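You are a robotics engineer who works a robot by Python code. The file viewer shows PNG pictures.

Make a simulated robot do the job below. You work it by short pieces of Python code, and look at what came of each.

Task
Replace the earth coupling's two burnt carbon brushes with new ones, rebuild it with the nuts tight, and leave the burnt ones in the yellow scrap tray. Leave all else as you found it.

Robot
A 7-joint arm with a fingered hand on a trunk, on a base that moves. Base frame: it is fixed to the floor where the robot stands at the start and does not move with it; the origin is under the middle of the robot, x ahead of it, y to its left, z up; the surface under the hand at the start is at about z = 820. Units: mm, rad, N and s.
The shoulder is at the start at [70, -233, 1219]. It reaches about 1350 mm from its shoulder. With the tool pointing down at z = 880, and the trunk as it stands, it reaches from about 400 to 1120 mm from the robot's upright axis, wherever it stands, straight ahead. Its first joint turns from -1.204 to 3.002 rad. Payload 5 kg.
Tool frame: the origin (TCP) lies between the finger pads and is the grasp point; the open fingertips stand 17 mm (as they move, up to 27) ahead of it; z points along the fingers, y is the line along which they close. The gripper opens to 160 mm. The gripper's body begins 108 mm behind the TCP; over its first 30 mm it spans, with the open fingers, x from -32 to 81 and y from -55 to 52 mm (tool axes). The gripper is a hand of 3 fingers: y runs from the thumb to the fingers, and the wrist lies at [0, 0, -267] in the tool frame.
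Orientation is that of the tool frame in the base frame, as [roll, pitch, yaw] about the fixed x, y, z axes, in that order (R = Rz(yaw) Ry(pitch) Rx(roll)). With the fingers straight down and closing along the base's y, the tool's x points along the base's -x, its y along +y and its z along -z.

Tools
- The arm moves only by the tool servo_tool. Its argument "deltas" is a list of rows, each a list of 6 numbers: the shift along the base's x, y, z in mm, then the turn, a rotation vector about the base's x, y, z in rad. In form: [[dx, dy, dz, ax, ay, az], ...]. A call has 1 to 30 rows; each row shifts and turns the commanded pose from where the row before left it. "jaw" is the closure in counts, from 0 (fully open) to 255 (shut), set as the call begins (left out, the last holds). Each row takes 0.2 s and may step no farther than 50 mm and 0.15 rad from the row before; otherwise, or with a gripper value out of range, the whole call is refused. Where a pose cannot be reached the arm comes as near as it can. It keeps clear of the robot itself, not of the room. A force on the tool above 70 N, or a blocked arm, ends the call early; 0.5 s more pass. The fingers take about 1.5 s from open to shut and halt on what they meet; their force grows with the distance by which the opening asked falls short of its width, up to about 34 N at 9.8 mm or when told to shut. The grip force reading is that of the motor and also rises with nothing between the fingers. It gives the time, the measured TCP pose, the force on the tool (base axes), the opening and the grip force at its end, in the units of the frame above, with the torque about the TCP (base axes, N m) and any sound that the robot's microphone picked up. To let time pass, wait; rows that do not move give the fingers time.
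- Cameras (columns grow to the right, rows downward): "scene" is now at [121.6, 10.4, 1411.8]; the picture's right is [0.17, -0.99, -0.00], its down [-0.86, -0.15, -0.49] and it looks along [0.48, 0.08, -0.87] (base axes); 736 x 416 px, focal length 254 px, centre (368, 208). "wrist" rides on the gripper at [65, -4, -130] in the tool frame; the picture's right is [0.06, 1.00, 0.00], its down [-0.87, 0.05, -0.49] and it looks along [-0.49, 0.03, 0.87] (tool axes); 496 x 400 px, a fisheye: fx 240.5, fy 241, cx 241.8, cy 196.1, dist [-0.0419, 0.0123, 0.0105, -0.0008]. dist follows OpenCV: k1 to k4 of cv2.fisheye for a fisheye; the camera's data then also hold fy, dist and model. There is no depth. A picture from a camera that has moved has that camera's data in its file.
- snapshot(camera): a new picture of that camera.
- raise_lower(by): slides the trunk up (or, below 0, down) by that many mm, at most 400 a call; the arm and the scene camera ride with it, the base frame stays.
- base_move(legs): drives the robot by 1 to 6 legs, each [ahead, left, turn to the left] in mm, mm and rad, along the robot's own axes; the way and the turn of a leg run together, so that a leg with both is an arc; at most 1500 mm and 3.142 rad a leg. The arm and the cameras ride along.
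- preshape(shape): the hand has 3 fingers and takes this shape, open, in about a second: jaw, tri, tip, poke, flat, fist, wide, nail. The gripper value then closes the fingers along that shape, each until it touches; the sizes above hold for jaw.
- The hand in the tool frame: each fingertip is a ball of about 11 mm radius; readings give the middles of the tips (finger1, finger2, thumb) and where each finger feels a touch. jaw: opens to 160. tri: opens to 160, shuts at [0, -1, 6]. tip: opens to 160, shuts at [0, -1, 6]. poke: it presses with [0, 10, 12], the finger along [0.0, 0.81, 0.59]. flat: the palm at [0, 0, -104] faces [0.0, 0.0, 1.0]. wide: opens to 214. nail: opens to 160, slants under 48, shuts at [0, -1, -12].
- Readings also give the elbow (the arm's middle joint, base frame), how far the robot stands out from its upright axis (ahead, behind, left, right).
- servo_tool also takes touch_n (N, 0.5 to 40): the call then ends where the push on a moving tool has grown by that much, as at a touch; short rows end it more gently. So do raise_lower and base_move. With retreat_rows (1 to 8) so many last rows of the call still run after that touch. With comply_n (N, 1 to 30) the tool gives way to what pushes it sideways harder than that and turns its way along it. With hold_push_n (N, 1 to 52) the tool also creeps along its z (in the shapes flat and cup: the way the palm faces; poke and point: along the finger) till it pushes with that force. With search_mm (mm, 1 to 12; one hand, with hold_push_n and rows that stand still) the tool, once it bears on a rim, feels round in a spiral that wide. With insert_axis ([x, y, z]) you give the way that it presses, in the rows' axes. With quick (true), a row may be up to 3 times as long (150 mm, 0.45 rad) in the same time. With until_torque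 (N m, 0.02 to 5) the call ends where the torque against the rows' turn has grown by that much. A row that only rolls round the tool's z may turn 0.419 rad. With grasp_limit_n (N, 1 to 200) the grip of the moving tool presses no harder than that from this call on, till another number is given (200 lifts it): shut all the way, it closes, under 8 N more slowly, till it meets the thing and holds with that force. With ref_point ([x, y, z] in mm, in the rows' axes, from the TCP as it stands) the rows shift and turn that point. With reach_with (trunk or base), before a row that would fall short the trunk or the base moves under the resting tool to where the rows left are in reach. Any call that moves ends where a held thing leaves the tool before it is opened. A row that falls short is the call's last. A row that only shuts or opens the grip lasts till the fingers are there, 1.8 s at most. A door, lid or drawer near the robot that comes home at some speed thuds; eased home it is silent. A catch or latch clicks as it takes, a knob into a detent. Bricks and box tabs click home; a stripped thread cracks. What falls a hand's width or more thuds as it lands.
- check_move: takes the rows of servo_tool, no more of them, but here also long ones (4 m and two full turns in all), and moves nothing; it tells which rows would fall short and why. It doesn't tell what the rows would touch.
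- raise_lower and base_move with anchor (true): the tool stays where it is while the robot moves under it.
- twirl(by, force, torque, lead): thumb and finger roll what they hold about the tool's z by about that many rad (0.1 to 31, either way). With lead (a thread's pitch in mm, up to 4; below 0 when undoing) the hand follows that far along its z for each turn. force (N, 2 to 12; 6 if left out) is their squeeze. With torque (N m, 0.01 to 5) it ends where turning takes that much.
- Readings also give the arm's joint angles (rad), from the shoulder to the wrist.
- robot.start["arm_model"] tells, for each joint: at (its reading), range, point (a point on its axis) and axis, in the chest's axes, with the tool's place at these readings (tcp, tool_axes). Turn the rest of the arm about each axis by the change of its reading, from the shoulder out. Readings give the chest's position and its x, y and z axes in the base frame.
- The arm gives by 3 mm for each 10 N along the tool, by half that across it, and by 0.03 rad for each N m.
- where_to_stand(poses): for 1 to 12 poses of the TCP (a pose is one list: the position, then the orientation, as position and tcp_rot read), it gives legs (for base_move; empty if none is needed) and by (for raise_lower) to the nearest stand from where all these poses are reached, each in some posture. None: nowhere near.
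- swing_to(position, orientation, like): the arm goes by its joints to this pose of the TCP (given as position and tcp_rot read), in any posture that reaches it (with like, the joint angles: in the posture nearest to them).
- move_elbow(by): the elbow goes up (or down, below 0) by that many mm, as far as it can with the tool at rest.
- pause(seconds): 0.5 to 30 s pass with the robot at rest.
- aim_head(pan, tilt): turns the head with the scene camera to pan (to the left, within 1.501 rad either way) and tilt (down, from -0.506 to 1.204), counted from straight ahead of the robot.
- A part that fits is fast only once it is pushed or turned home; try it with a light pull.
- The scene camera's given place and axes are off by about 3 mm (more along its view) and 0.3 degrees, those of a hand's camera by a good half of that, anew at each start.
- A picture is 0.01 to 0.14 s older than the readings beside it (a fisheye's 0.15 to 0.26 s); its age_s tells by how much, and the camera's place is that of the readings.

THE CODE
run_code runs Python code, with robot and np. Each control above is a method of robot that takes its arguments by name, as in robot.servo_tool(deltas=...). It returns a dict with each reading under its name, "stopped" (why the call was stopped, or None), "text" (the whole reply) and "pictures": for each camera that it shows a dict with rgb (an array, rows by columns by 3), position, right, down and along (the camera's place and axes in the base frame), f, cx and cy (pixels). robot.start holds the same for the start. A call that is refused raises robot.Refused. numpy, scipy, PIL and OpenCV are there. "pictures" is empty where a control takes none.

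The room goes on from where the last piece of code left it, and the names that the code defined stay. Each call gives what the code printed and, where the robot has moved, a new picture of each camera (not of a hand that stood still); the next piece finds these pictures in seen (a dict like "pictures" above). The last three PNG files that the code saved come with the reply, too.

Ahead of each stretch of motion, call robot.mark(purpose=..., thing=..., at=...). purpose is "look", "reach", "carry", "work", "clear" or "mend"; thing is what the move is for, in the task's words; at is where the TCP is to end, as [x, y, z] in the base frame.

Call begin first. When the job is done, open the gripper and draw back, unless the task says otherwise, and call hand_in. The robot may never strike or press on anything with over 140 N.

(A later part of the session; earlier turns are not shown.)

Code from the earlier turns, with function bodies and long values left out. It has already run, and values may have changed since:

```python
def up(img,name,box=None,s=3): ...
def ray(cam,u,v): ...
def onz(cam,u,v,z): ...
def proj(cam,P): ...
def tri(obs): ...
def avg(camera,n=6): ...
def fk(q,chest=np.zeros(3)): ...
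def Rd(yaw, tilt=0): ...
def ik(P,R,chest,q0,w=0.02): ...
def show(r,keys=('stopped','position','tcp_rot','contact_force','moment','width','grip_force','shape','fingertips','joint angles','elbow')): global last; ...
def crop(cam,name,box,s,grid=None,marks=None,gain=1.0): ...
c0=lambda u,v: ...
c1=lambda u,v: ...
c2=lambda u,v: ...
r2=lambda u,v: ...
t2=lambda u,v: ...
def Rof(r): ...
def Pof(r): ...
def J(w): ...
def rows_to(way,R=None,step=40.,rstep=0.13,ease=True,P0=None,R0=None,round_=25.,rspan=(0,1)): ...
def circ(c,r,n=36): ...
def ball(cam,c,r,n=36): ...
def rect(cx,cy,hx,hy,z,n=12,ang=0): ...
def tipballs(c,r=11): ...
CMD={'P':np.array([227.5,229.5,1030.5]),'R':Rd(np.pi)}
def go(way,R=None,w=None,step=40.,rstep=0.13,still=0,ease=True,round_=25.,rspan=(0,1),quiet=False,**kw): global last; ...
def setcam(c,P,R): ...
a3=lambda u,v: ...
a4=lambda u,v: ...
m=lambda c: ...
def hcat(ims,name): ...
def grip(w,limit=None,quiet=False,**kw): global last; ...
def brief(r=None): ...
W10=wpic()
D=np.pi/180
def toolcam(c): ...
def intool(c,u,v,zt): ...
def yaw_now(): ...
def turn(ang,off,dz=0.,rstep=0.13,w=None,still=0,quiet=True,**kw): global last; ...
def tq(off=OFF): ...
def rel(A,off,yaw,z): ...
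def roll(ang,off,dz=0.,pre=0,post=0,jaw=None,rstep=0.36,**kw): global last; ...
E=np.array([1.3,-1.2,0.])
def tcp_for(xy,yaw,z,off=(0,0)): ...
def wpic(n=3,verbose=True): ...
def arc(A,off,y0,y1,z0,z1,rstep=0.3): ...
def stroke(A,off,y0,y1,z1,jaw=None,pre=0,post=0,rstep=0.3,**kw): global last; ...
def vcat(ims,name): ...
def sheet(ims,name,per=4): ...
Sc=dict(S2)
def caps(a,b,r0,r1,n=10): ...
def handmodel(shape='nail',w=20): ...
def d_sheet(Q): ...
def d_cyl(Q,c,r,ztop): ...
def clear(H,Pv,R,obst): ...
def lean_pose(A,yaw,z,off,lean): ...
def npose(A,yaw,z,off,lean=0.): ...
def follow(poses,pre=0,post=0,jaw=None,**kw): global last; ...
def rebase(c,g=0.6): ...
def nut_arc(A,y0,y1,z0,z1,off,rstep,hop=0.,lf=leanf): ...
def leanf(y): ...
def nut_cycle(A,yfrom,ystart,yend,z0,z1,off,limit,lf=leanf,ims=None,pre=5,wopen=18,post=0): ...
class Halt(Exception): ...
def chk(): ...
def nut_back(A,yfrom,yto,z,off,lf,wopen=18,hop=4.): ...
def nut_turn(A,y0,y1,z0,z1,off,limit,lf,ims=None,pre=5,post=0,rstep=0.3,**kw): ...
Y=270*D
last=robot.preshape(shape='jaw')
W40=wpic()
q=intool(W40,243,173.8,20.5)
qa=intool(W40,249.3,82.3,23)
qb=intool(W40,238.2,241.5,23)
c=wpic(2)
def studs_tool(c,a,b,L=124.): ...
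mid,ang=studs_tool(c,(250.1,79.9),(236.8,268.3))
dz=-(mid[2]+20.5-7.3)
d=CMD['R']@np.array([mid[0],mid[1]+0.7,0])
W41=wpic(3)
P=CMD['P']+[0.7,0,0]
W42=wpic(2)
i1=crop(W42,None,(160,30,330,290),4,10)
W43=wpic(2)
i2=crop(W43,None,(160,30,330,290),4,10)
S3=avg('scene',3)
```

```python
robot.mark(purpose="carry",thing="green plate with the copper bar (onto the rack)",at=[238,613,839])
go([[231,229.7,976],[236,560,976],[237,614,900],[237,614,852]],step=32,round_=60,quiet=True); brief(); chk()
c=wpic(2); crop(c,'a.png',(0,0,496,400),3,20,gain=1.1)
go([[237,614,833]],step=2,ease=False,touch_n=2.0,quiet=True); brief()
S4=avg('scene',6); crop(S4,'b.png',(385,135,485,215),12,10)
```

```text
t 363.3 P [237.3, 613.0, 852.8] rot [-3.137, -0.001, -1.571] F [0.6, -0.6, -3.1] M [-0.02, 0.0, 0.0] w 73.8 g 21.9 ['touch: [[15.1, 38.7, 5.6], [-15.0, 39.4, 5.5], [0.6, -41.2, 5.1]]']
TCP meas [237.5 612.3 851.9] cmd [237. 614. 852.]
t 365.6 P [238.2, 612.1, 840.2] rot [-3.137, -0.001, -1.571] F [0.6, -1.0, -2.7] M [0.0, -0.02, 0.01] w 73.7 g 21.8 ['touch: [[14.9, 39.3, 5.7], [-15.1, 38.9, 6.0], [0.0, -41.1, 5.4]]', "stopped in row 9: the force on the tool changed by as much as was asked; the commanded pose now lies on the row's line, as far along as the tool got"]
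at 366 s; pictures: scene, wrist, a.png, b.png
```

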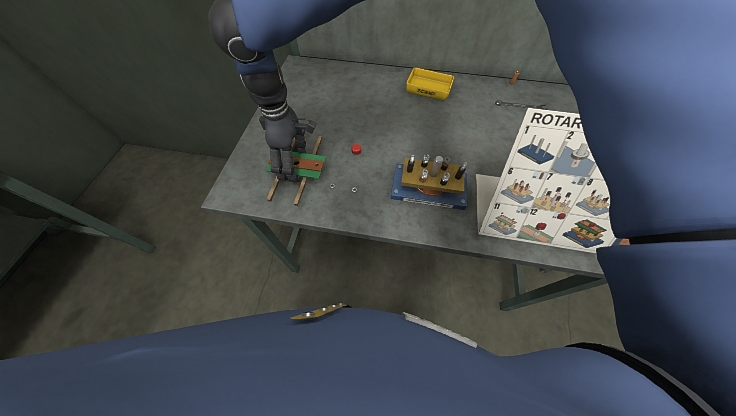

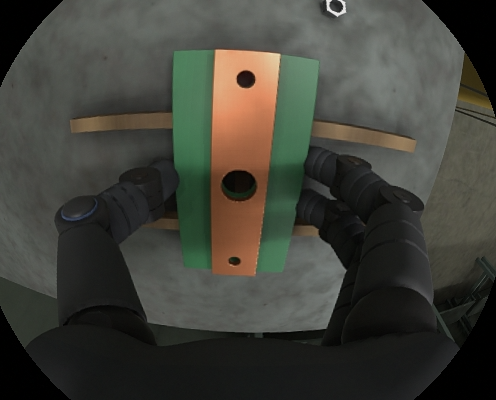

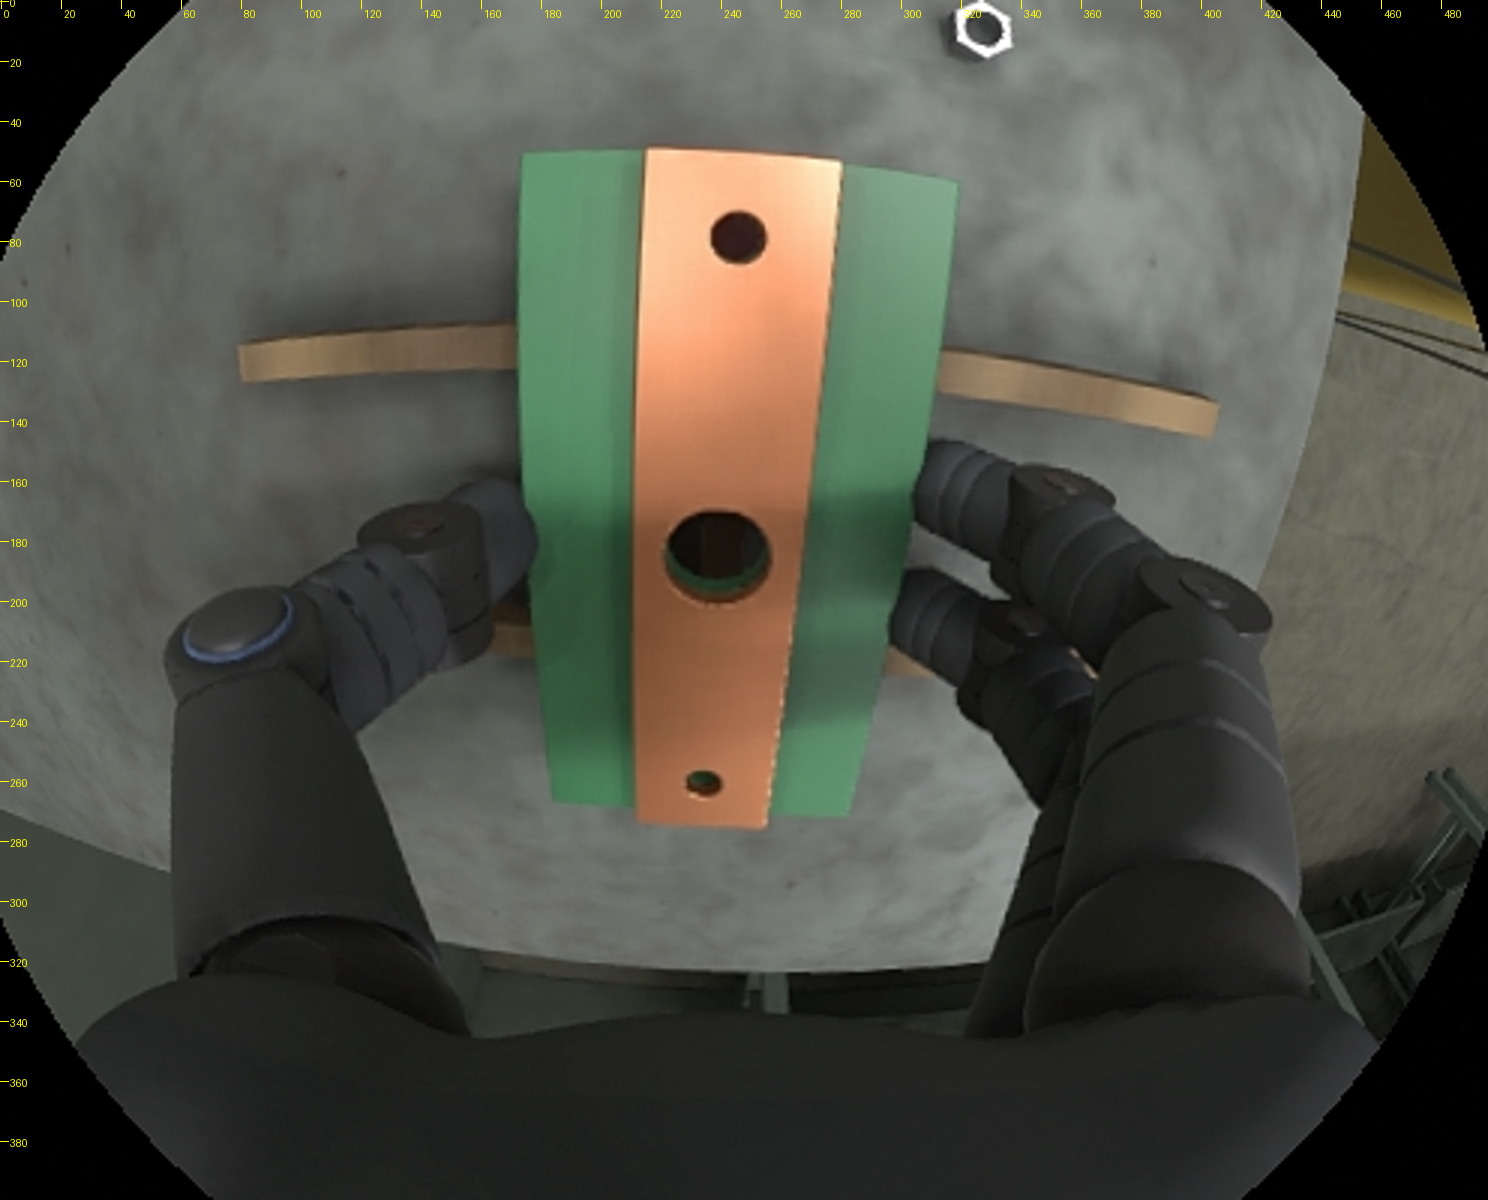

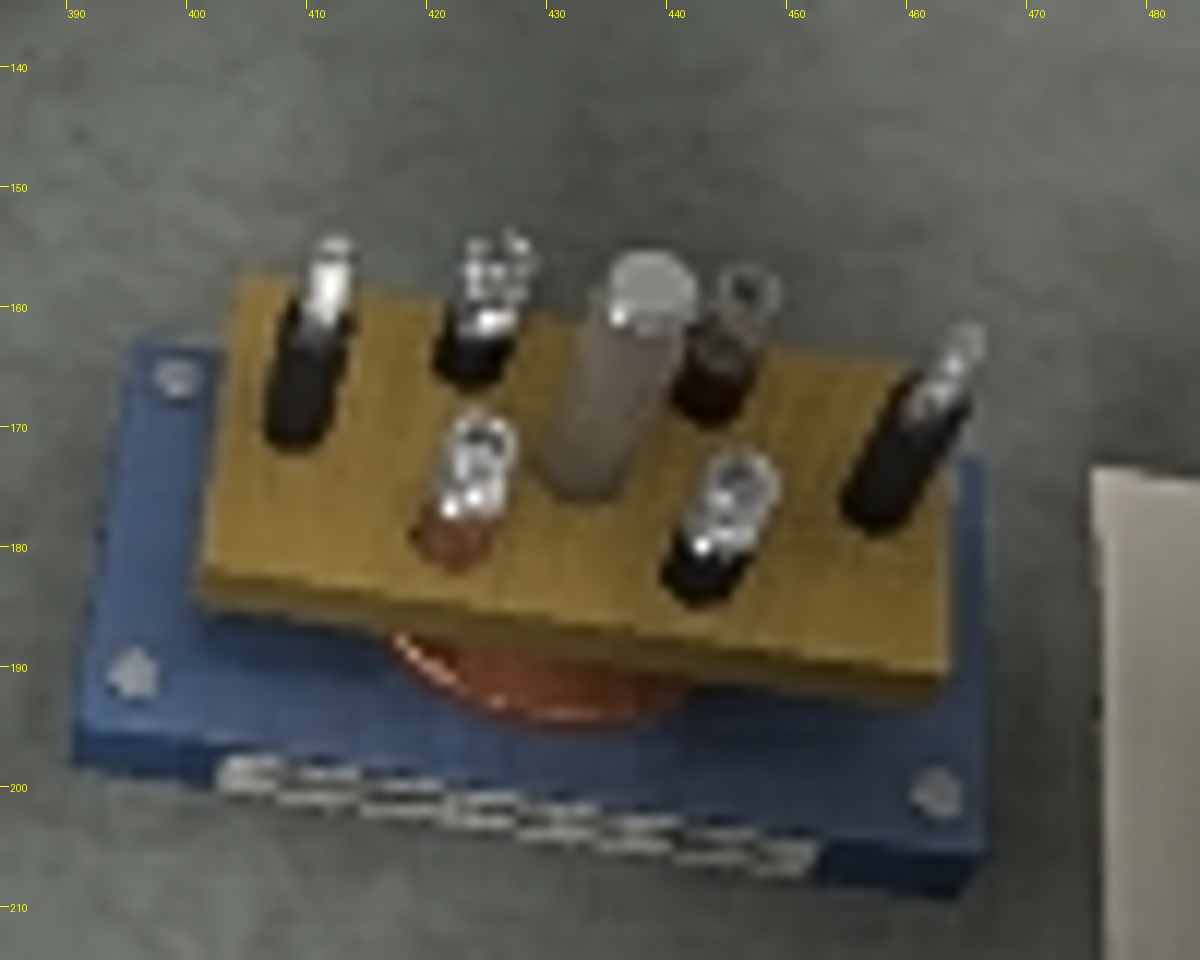

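```python
CMD['R']=Rd(Y)
go([CMD['P']-[0,0,1.5]],still=2,quiet=True); brief()
WP=wpic(2); RACK_P=WP['Pm'].copy()
robot.mark(purpose="clear",thing="green plate on the rack",at=[238,612,890])
grip(96,quiet=True); brief()
go([CMD['P']+[0,0,50]],step=18,quiet=True); brief()
WP2=wpic(2); i1=crop(WP,None,(150,30,340,290),4,10); i2=crop(WP2,None,(150,30,340,290),4,10); hcat([i1,i2],'a.png')
```

```text
t 366.3 P [238.1, 612.6, 839.8] rot [3.138, -0.002, -1.57] F [0.7, 0.0, 2.3] M [-0.03, 0.23, 0.07] w 73.7 g 22.0 ['mean force: [1.13, -0.67, 1.62]', 'touch: [[14.7, 39.8, 9.4], [-15.0, 40.5, 8.4], [0.5, -40.3, 4.9]]']
TCP meas [238.4 612.5 839.3] cmd [238.2 612.1 838.7]
t 367.9 P [238.8, 613.7, 837.9] rot [3.136, -0.002, -1.57] F [0.4, 0.5, 0.5] M [-0.03, 0.01, 0.0] w 96.2 g 0.0 ['mean force: [-0.04, -0.24, -0.24]']
t 369.1 P [238.5, 612.1, 887.5] rot [3.138, 0.0, -1.57] F [-1.1, 0.4, 0.0] M [0.02, 0.02, 0.0] w 97.1 g 0.1 []
TCP meas [238.1 612.4 887. ] cmd [238.2 612.1 888.7]
at 369 s; pictures: scene, wrist, a.png
```

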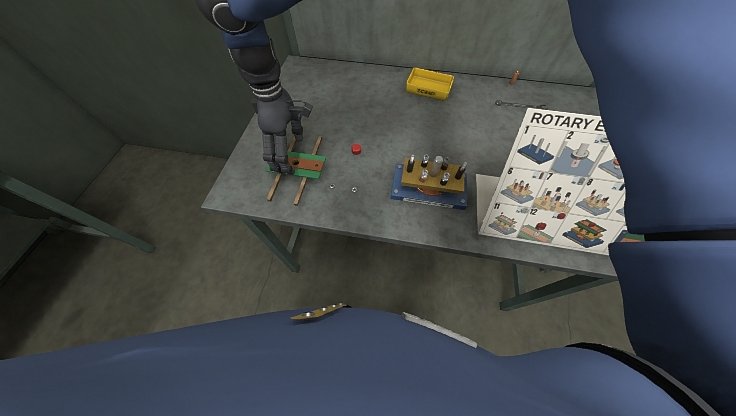

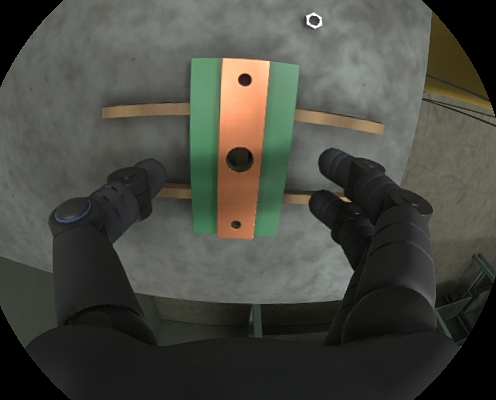

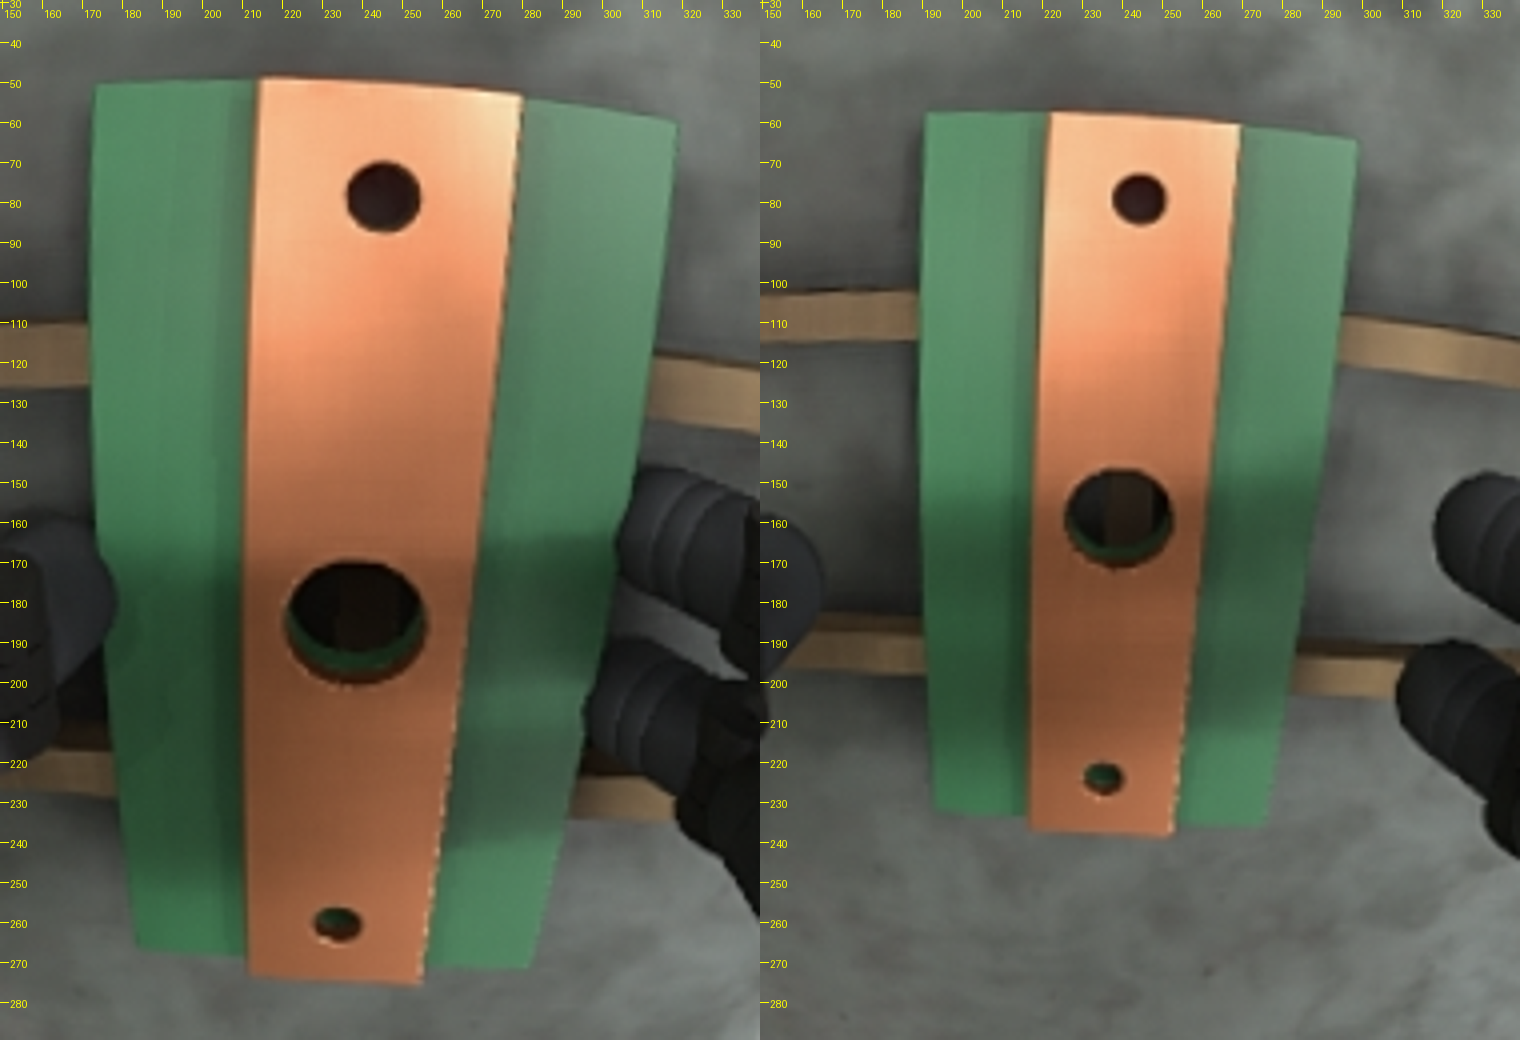

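```python
Pw=np.array([231.2,228.5,974.4]); Rw=Rd(np.pi); Wc=setcam(dict(W10),Pw-Rw@E,Rw)
for n,s,w in (('f1PIP',(423.4,137.7),(365,187)),('f1DIP',(427.5,151.4),(306,155.5)),('thPIP',(473.6,140),(119,203)),('thDIP',(456.1,147.9),(190,176))):
    P,e=tri([(Sc,*s),(Wc,*w)]); print(n,Rw.T@(P-Wc['P']),e)
CMD['P']=WP2['Pm'].copy()
robot.mark(purpose="reach",thing="spring of the first burnt brush",at=[207,203,918])
go([[236,590,990],[205,235,990]],Rd(Y),w=40,step=45,round_=50,quiet=True); brief(); chk()
W50=wpic(4); crop(W50,'a.png',(130,40,300,260),6,10,gain=1.25)
S5=avg('scene',4)
```

```text
f1PIP [ 28.783  47.75  -52.783] [0.1, 0.1]
f1DIP [ 26.275  31.967 -12.949] [0.6, 0.6]
thPIP [ 12.5   -54.697 -48.43 ] [0.2, 0.2]
thDIP [ 13.975 -27.086 -21.346] [0.1, 0.1]
t 372.5 P [204.9, 235.6, 988.3] rot [-3.137, 0.001, -1.571] F [0.3, -0.3, -0.1] M [0.01, 0.0, 0.01] w 40.6 g 0.0 []
TCP meas [204.8 235.7 988.1] cmd [205. 235. 990.]
at 373 s; pictures: scene, wrist, a.png
```

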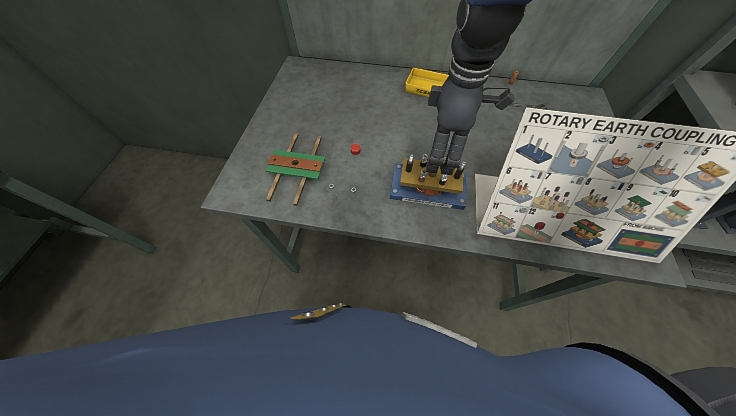

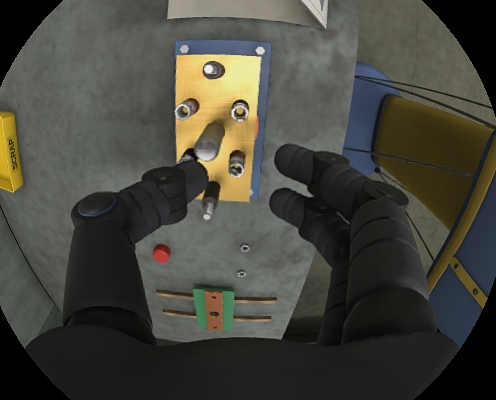

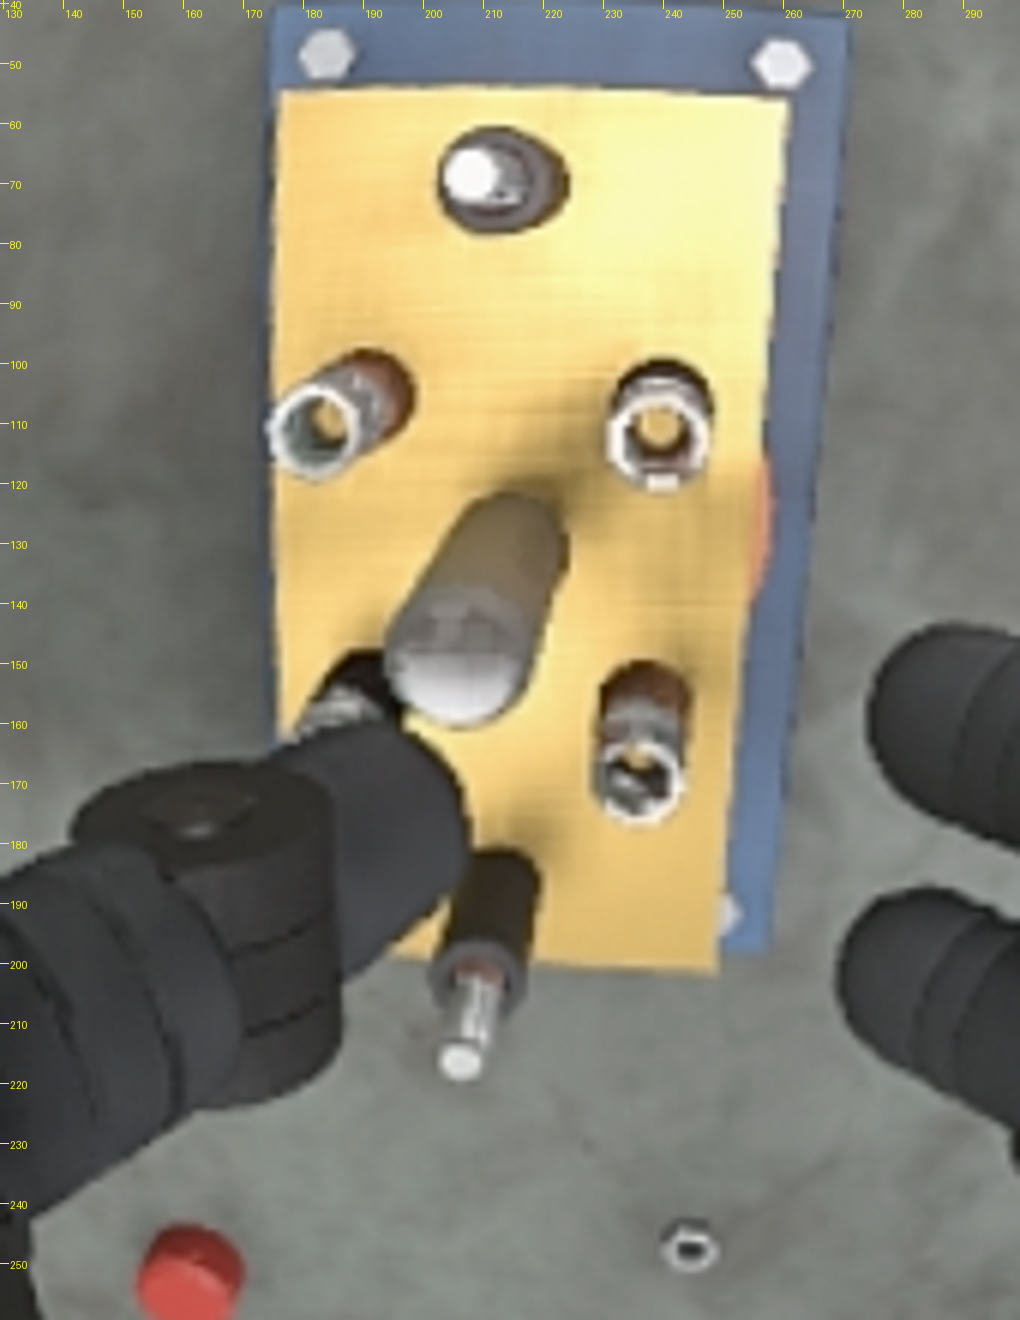

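```python
W50b=wpic(8)
crop(W50b,'a.png',(0,0,496,400),3,grid=20)
crop(W50b,'b.png',(140,40,290,240),8,grid=10,gain=1.3)
S6=avg('scene',6)
crop(S6,'c.png',(0,0,736,416),2,grid=50)
```

```text
TCP meas [204.8 235.7 988.1] cmd [205. 235. 990.]
at 373 s; pictures: a.png, b.png, c.png
```

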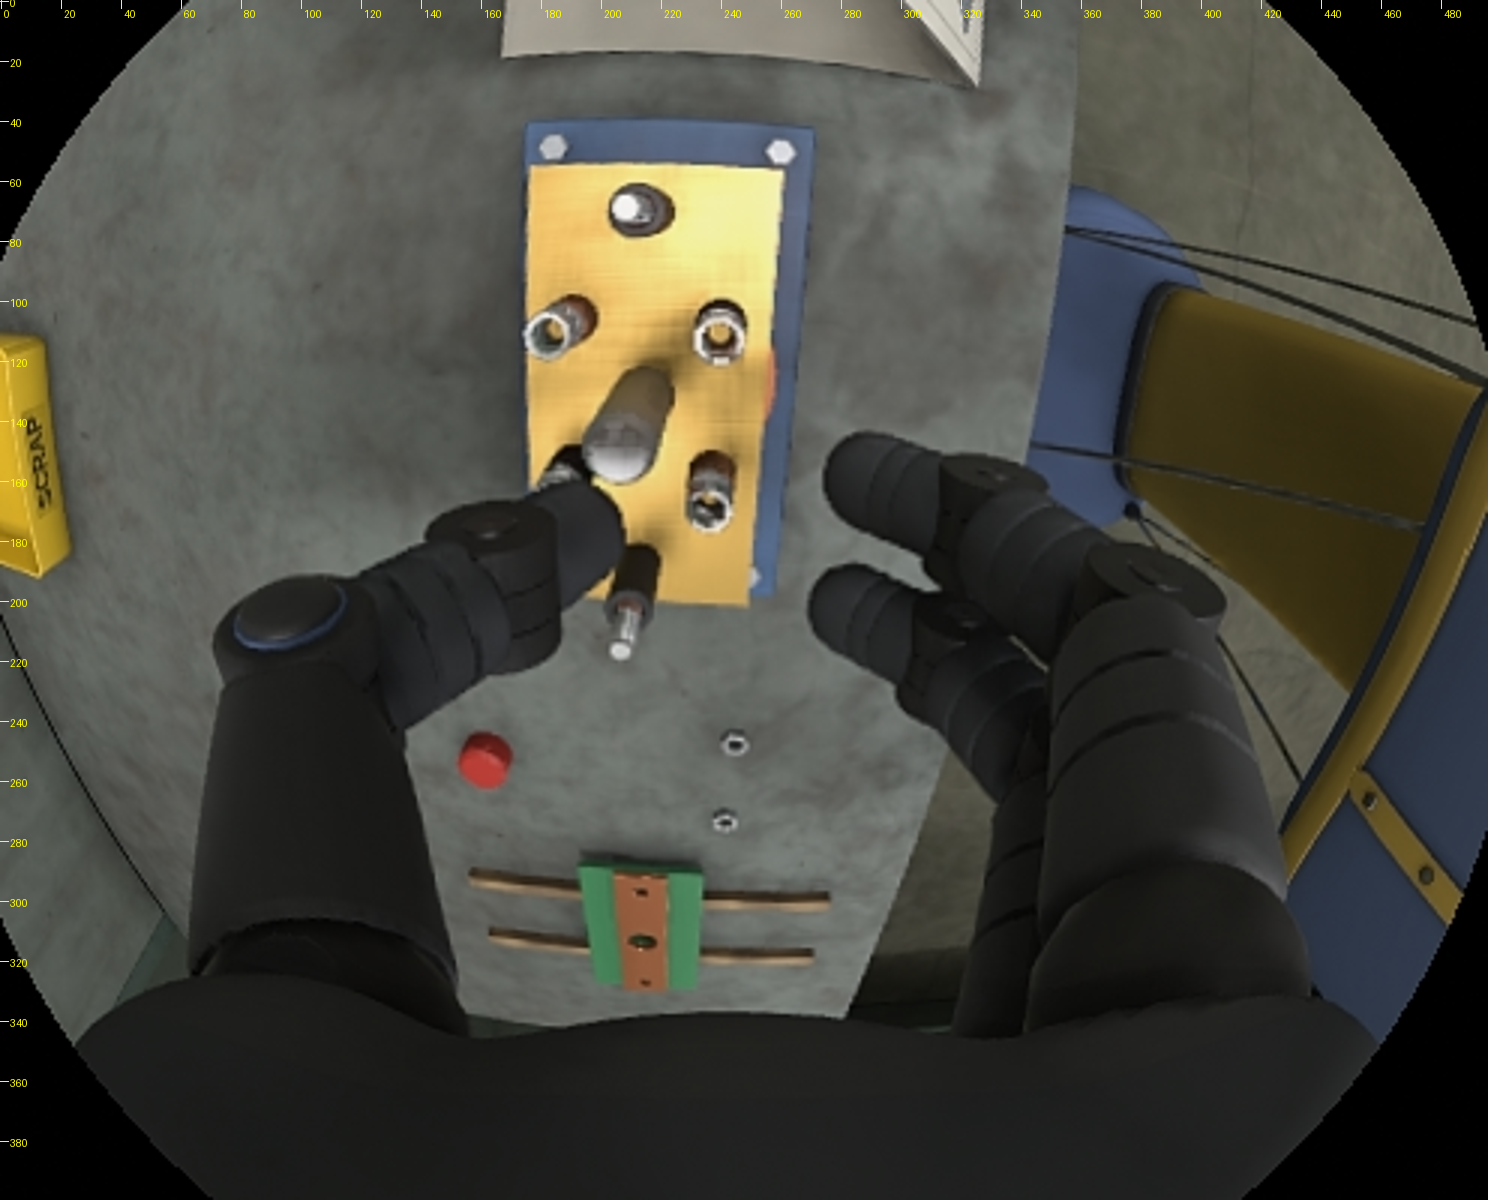

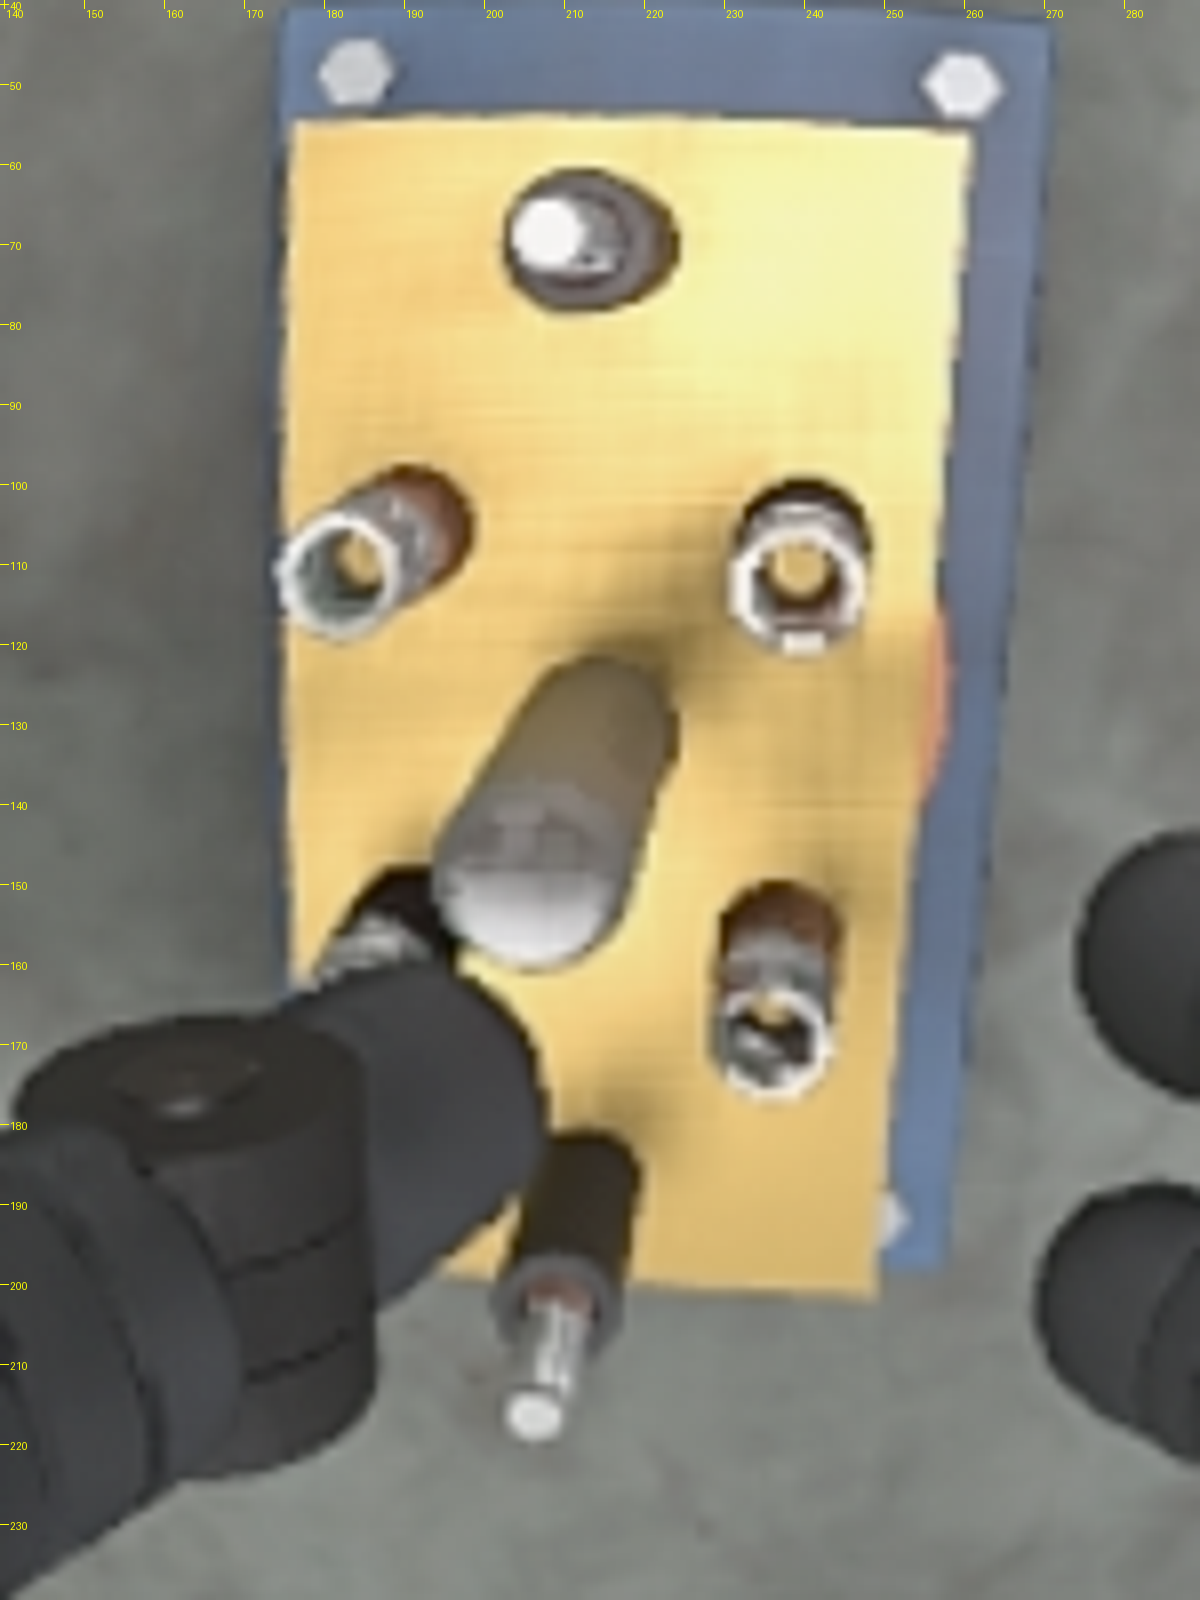

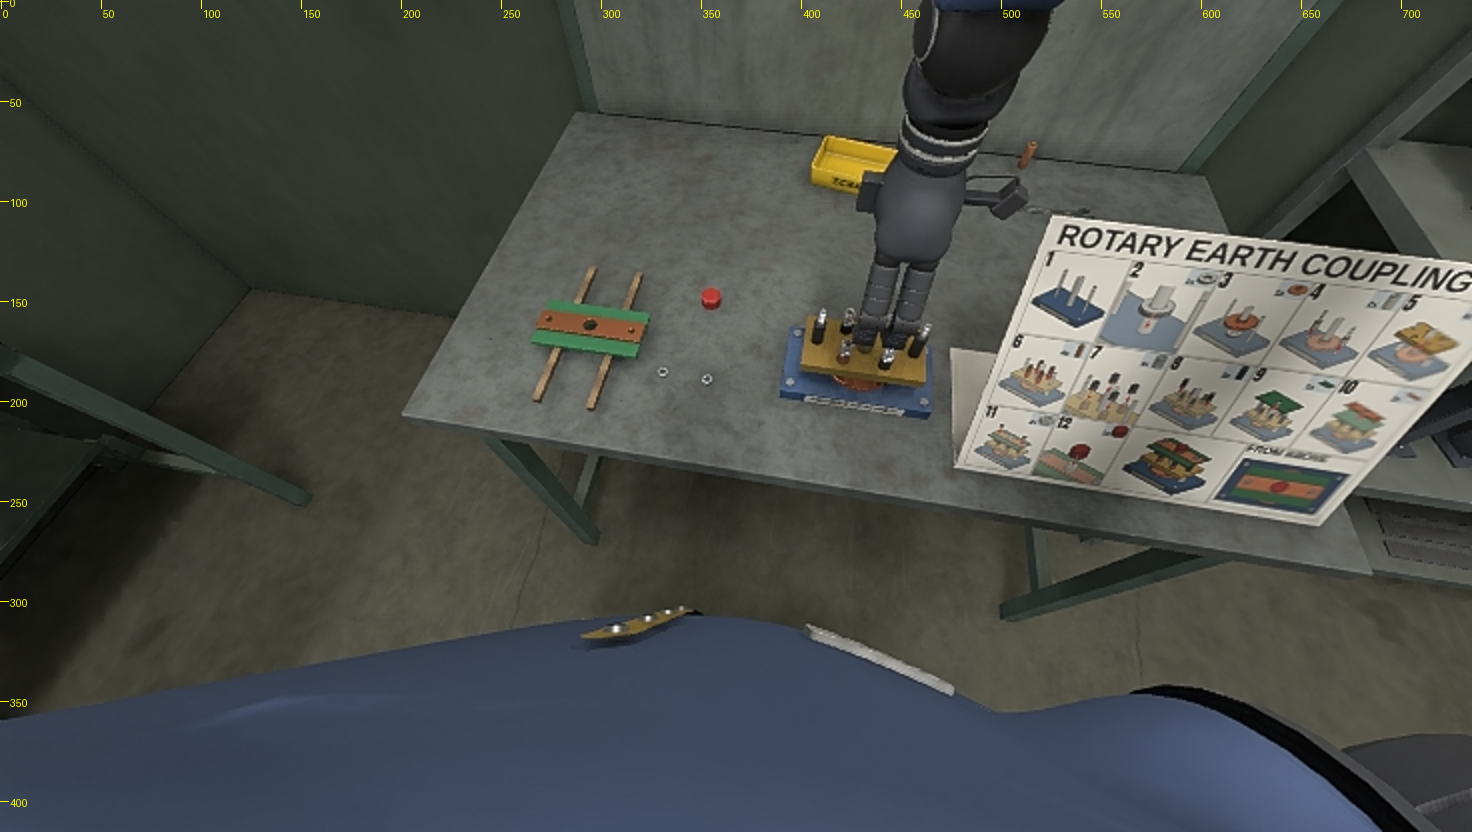

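```python
S6=avg('scene',16)
crop(S6,'a.png',(385,140,475,215),16,grid=5,gain=1.3)
crop(S6,'b.png',(490,150,630,250),12,grid=10,gain=1.0)
c=W50b
for nm,(u,v) in dict(FR=(239.3,112.6),BR=(181.8,111.3),FL=(235.8,169.8)).items():
    print(nm,[onz(c,u,v,z).round(1) for z in (915,920,925)])
for nm,(u,v) in dict(FRb=(239.8,107.8),BRb=(190.8,105.8),FLb=(237,156.5)).items():
    print(nm,[onz(c,u,v,z).round(1) for z in (883,885,887)])
print('shaft',onz(c,205.7,152,946.5),'R',onz(c,207.5,68.5,944),'L',onz(c,206,216,944))
print(c['position'])
for u,v in [(176,54.5),(261,56.3),(249.3,201.5)]: print([onz(c,u,v,z).round(1) for z in (880,885,890)])
```

```text
FR [array([207.9, 205.8, 915. ]), array([207.9, 205. , 920. ]), array([207.8, 204.1, 925. ])]
BR [array([257.4, 206.1, 915. ]), array([256.2, 205.3, 920. ]), array([255. , 204.4, 925. ])]
FL [array([207.9, 258.9, 915. ]), array([207.9, 256.8, 920. ]), array([207.9, 254.6, 925. ])]
FRb [array([207.8, 206.3, 883. ]), array([207.8, 206. , 885. ]), array([207.8, 205.7, 887. ])]
BRb [array([256.2, 205.8, 883. ]), array([255.8, 205.5, 885. ]), array([255.3, 205.3, 887. ])]
FLb [array([207.6, 257.6, 883. ]), array([207.6, 256.8, 885. ]), array([207.6, 256.1, 887. ])]
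shaft [231.369 231.988 946.5  ] R [232.104 168.929 944.   ] L [231.849 291.926 944.   ]
[ 207.116  171.732 1117.944]
[array([273.3, 152.6, 880. ]), array([271.9, 153. , 885. ]), array([270.6, 153.4, 890. ])]
[array([191. , 152.9, 880. ]), array([191.3, 153.3, 885. ]), array([191.7, 153.6, 890. ])]
[array([190.5, 312.4, 880. ]), array([190.9, 309.5, 885. ]), array([191.2, 306.5, 890. ])]
at 373 s; pictures: a.png, b.png
```

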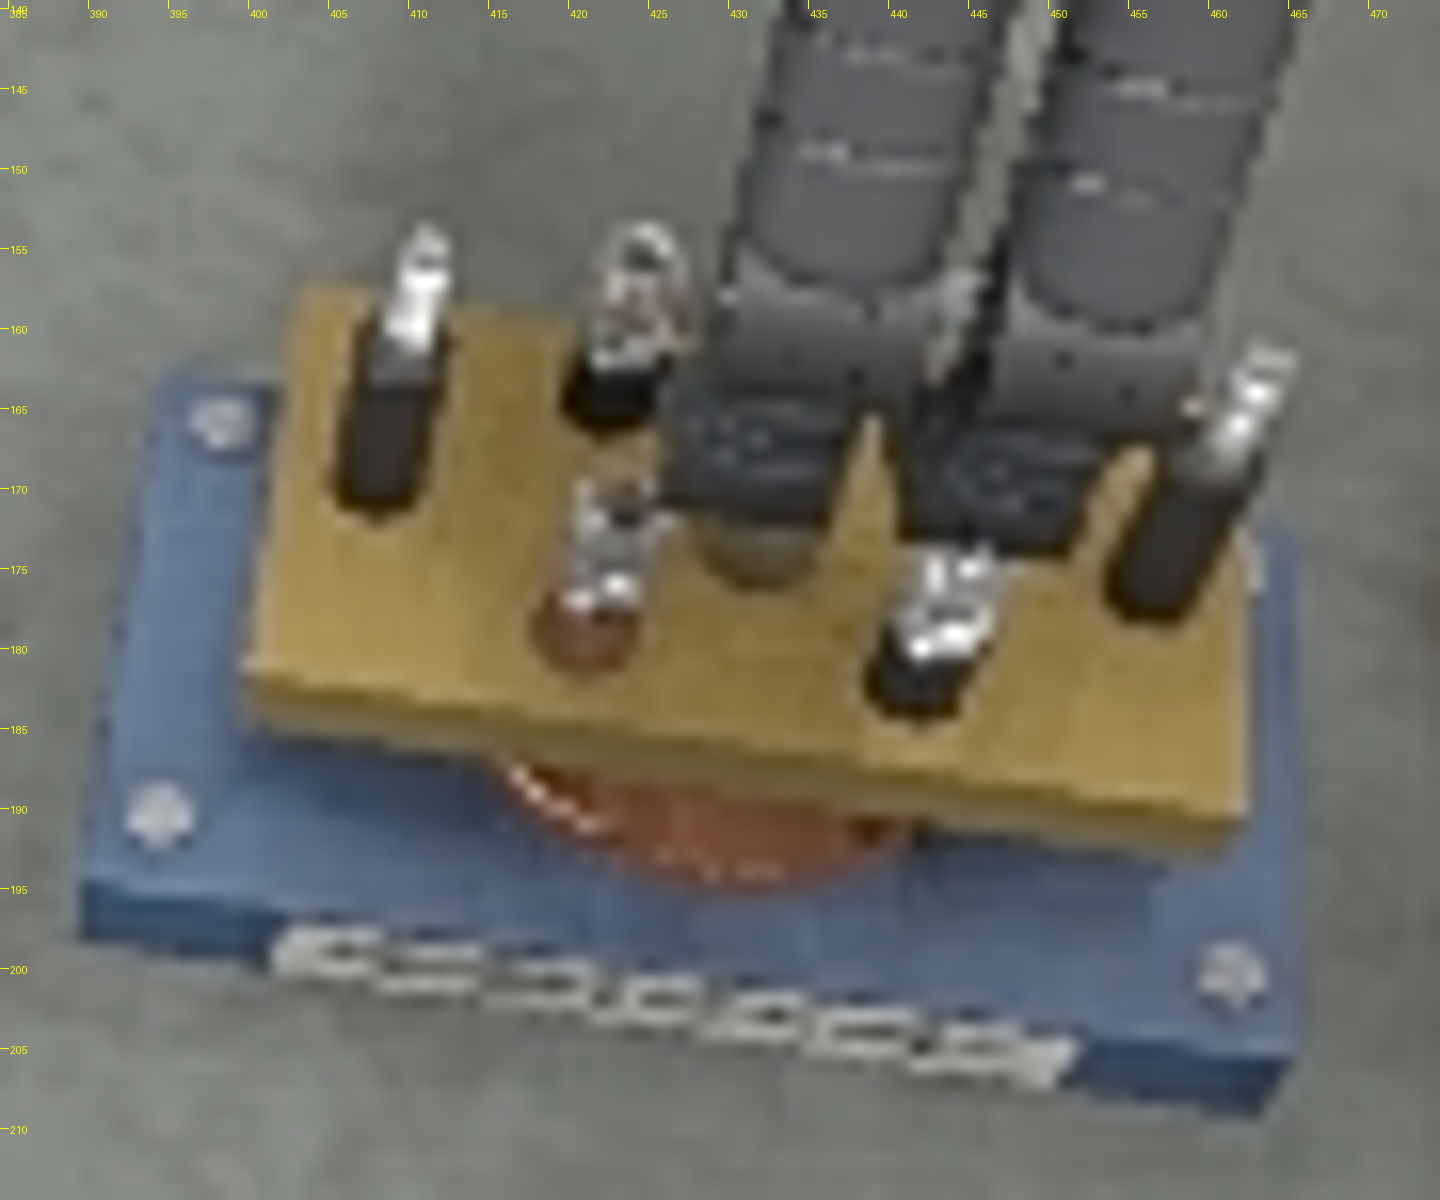

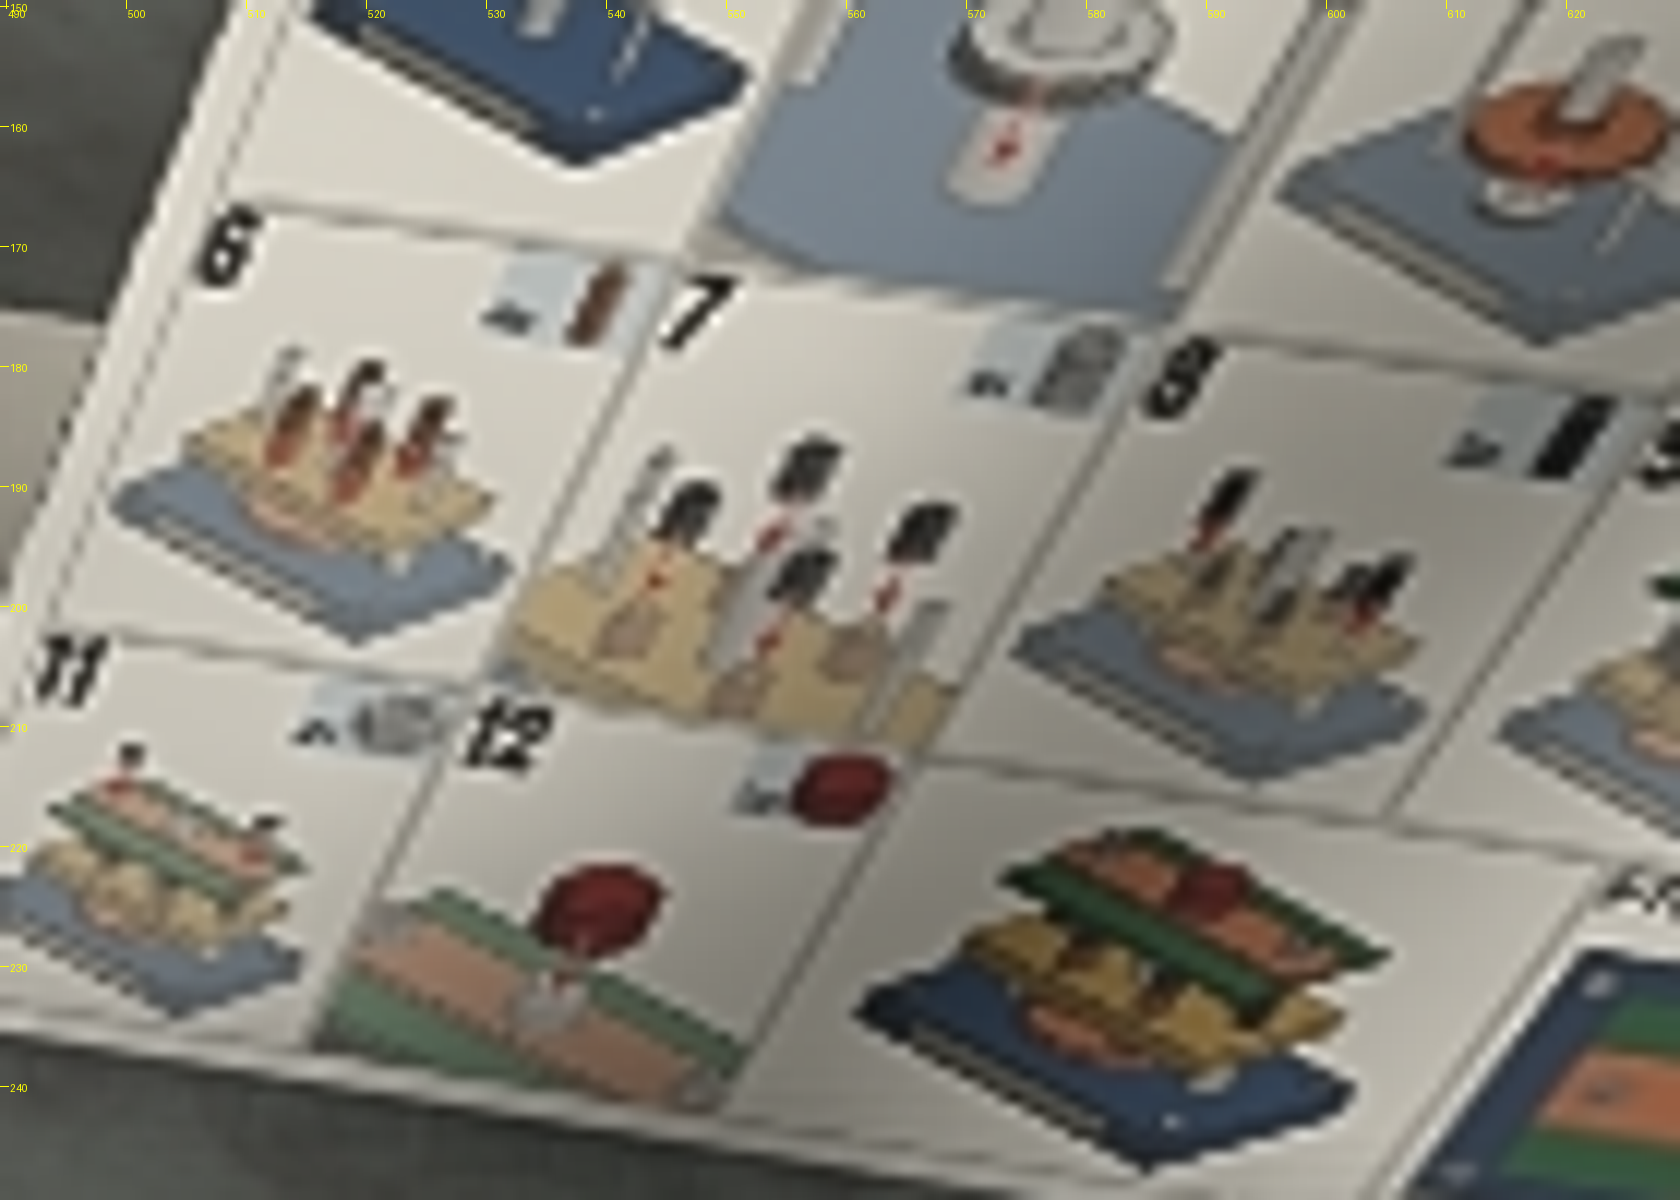

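```python
FR=np.array([207.9,205.2]); BR=np.array([256.1,205.2]); FL=np.array([207.9,256.2]); BL=np.array([256.1,256.2])
CH=np.array([0,3.3])
YFR=243*D; YBL=423*D
def chuck(A,yaw,z,off=CH):
    R=Rd(yaw); return np.r_[A[:2],z]-R@np.r_[off,0],R
P,R=chuck(FR,YFR,950.)
H=handmodel('jaw',20)
def obst(skip=None):
    o=dict(shaft=lambda Q:d_cyl(Q,(232,230.6),10,946.5),sheet=d_sheet)
    for n,a in (('R',(232.2,168.6)),('L',(232,292))):
        o['stud'+n]=lambda Q,a=a:d_cyl(Q,a,4,944); o['sp'+n]=lambda Q,a=a:d_cyl(Q,a,7.2,921)
    for n,a in dict(FR=FR,BR=BR,FL=FL,BL=BL).items():
        if n!=skip: o[n]=lambda Q,a=a:d_cyl(Q,a,7.8,921)
    return o
for z in (965,950,935,921,904): print(z,clear(H,*chuck(FR,YFR,z),obst('FR')))
Ph,Rh=chuck(FR,YFR,975.)
robot.mark(purpose='reach',thing='spring of the first burnt brush',at=[float(x) for x in chuck(FR,YFR,921.)[0]])
go([Ph,P],R=R,w=20,step=16,rspan=(0,0.6),round_=10,still=1)
chk()
W51=wpic(6)
crop(W51,'a.png',(150,40,350,240),7,grid=10,gain=1.3,marks=[circ(np.r_[FR,920],7.5),circ(np.r_[BR,920],7.5),circ(np.r_[FR,885],8),circ((232.2,168.6,921),7),circ((232.2,168.6,944),3),circ((232,230.6,946.5),10)]+tipballs(W51,10.5))
```

```text
965 {'shaft': (14.5, 'f2'), 'sheet': (60.5, 'palm'), 'studR': (15.2, 'thumb'), 'spR': (31.9, 'thumb'), 'studL': (59.8, 'f2'), 'spL': (65.0, 'f2'), 'BR': (33.0, 'thumb'), 'FL': (33.2, 'f2'), 'BL': (56.4, 'f2')}
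950 {'shaft': (11.5, 'f2'), 'sheet': (58.7, 'palm'), 'studR': (7.0, 'thumb'), 'spR': (19.0, 'thumb'), 'studL': (58.0, 'f2'), 'spL': (58.8, 'f2'), 'BR': (20.3, 'thumb'), 'FL': (21.4, 'f2'), 'BL': (49.3, 'f2')}
935 {'shaft': (11.5, 'f2'), 'sheet': (57.5, 'palm'), 'studR': (5.4, 'thumb'), 'spR': (8.2, 'thumb'), 'studL': (57.7, 'f2'), 'spL': (55.5, 'f2'), 'BR': (9.1, 'thumb'), 'FL': (13.5, 'f2'), 'BL': (45.5, 'f2')}
921 {'shaft': (11.5, 'f2'), 'sheet': (55.3, 'cam'), 'studR': (5.4, 'thumb'), 'spR': (2.4, 'thumb'), 'studL': (57.7, 'f2'), 'spL': (54.6, 'f2'), 'BR': (2.2, 'thumb'), 'FL': (10.9, 'f2'), 'BL': (45.0, 'f2')}
904 {'shaft': (11.5, 'f2'), 'sheet': (49.4, 'cam'), 'studR': (5.4, 'thumb'), 'spR': (2.2, 'thumb'), 'studL': (57.7, 'f2'), 'spL': (54.5, 'f2'), 'BR': (1.5, 'thumb'), 'FL': (10.8, 'f2'), 'BL': (45.0, 'f2')}
time_s: 374.4
position: [213.3, 204.1, 949.3]
tcp_rot: [3.141, -0.004, -2.043]
contact_force: [0.0, 0.1, -0.3]
moment: [0.0, -0.01, 0.0]
width: 20.1
grip_force: 0.1
shape: jaw
fingertips: [[15.1, 19.7, 6.0], [-15.4, 19.9, 6.1], [0.1, -23.0, 4.8]]
joint angles: [2.073, 0.586, -1.944, 2.377, -1.223, 0.229, 0.661]
elbow: [193.7, -199.1, 1444.7]
joints allow a turn about the tool's z of: [2.269, -3.665]
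chest position: [-307.9, 308.3, 1223.5]
cmd [210.84  203.702 950.   ] meas-cmd [ 2.46   0.398 -0.7  ]
TCP meas [212.7 204.2 948.8] cmd [210.8 203.7 950. ]
at 374 s; pictures: scene, wrist, a.png
```

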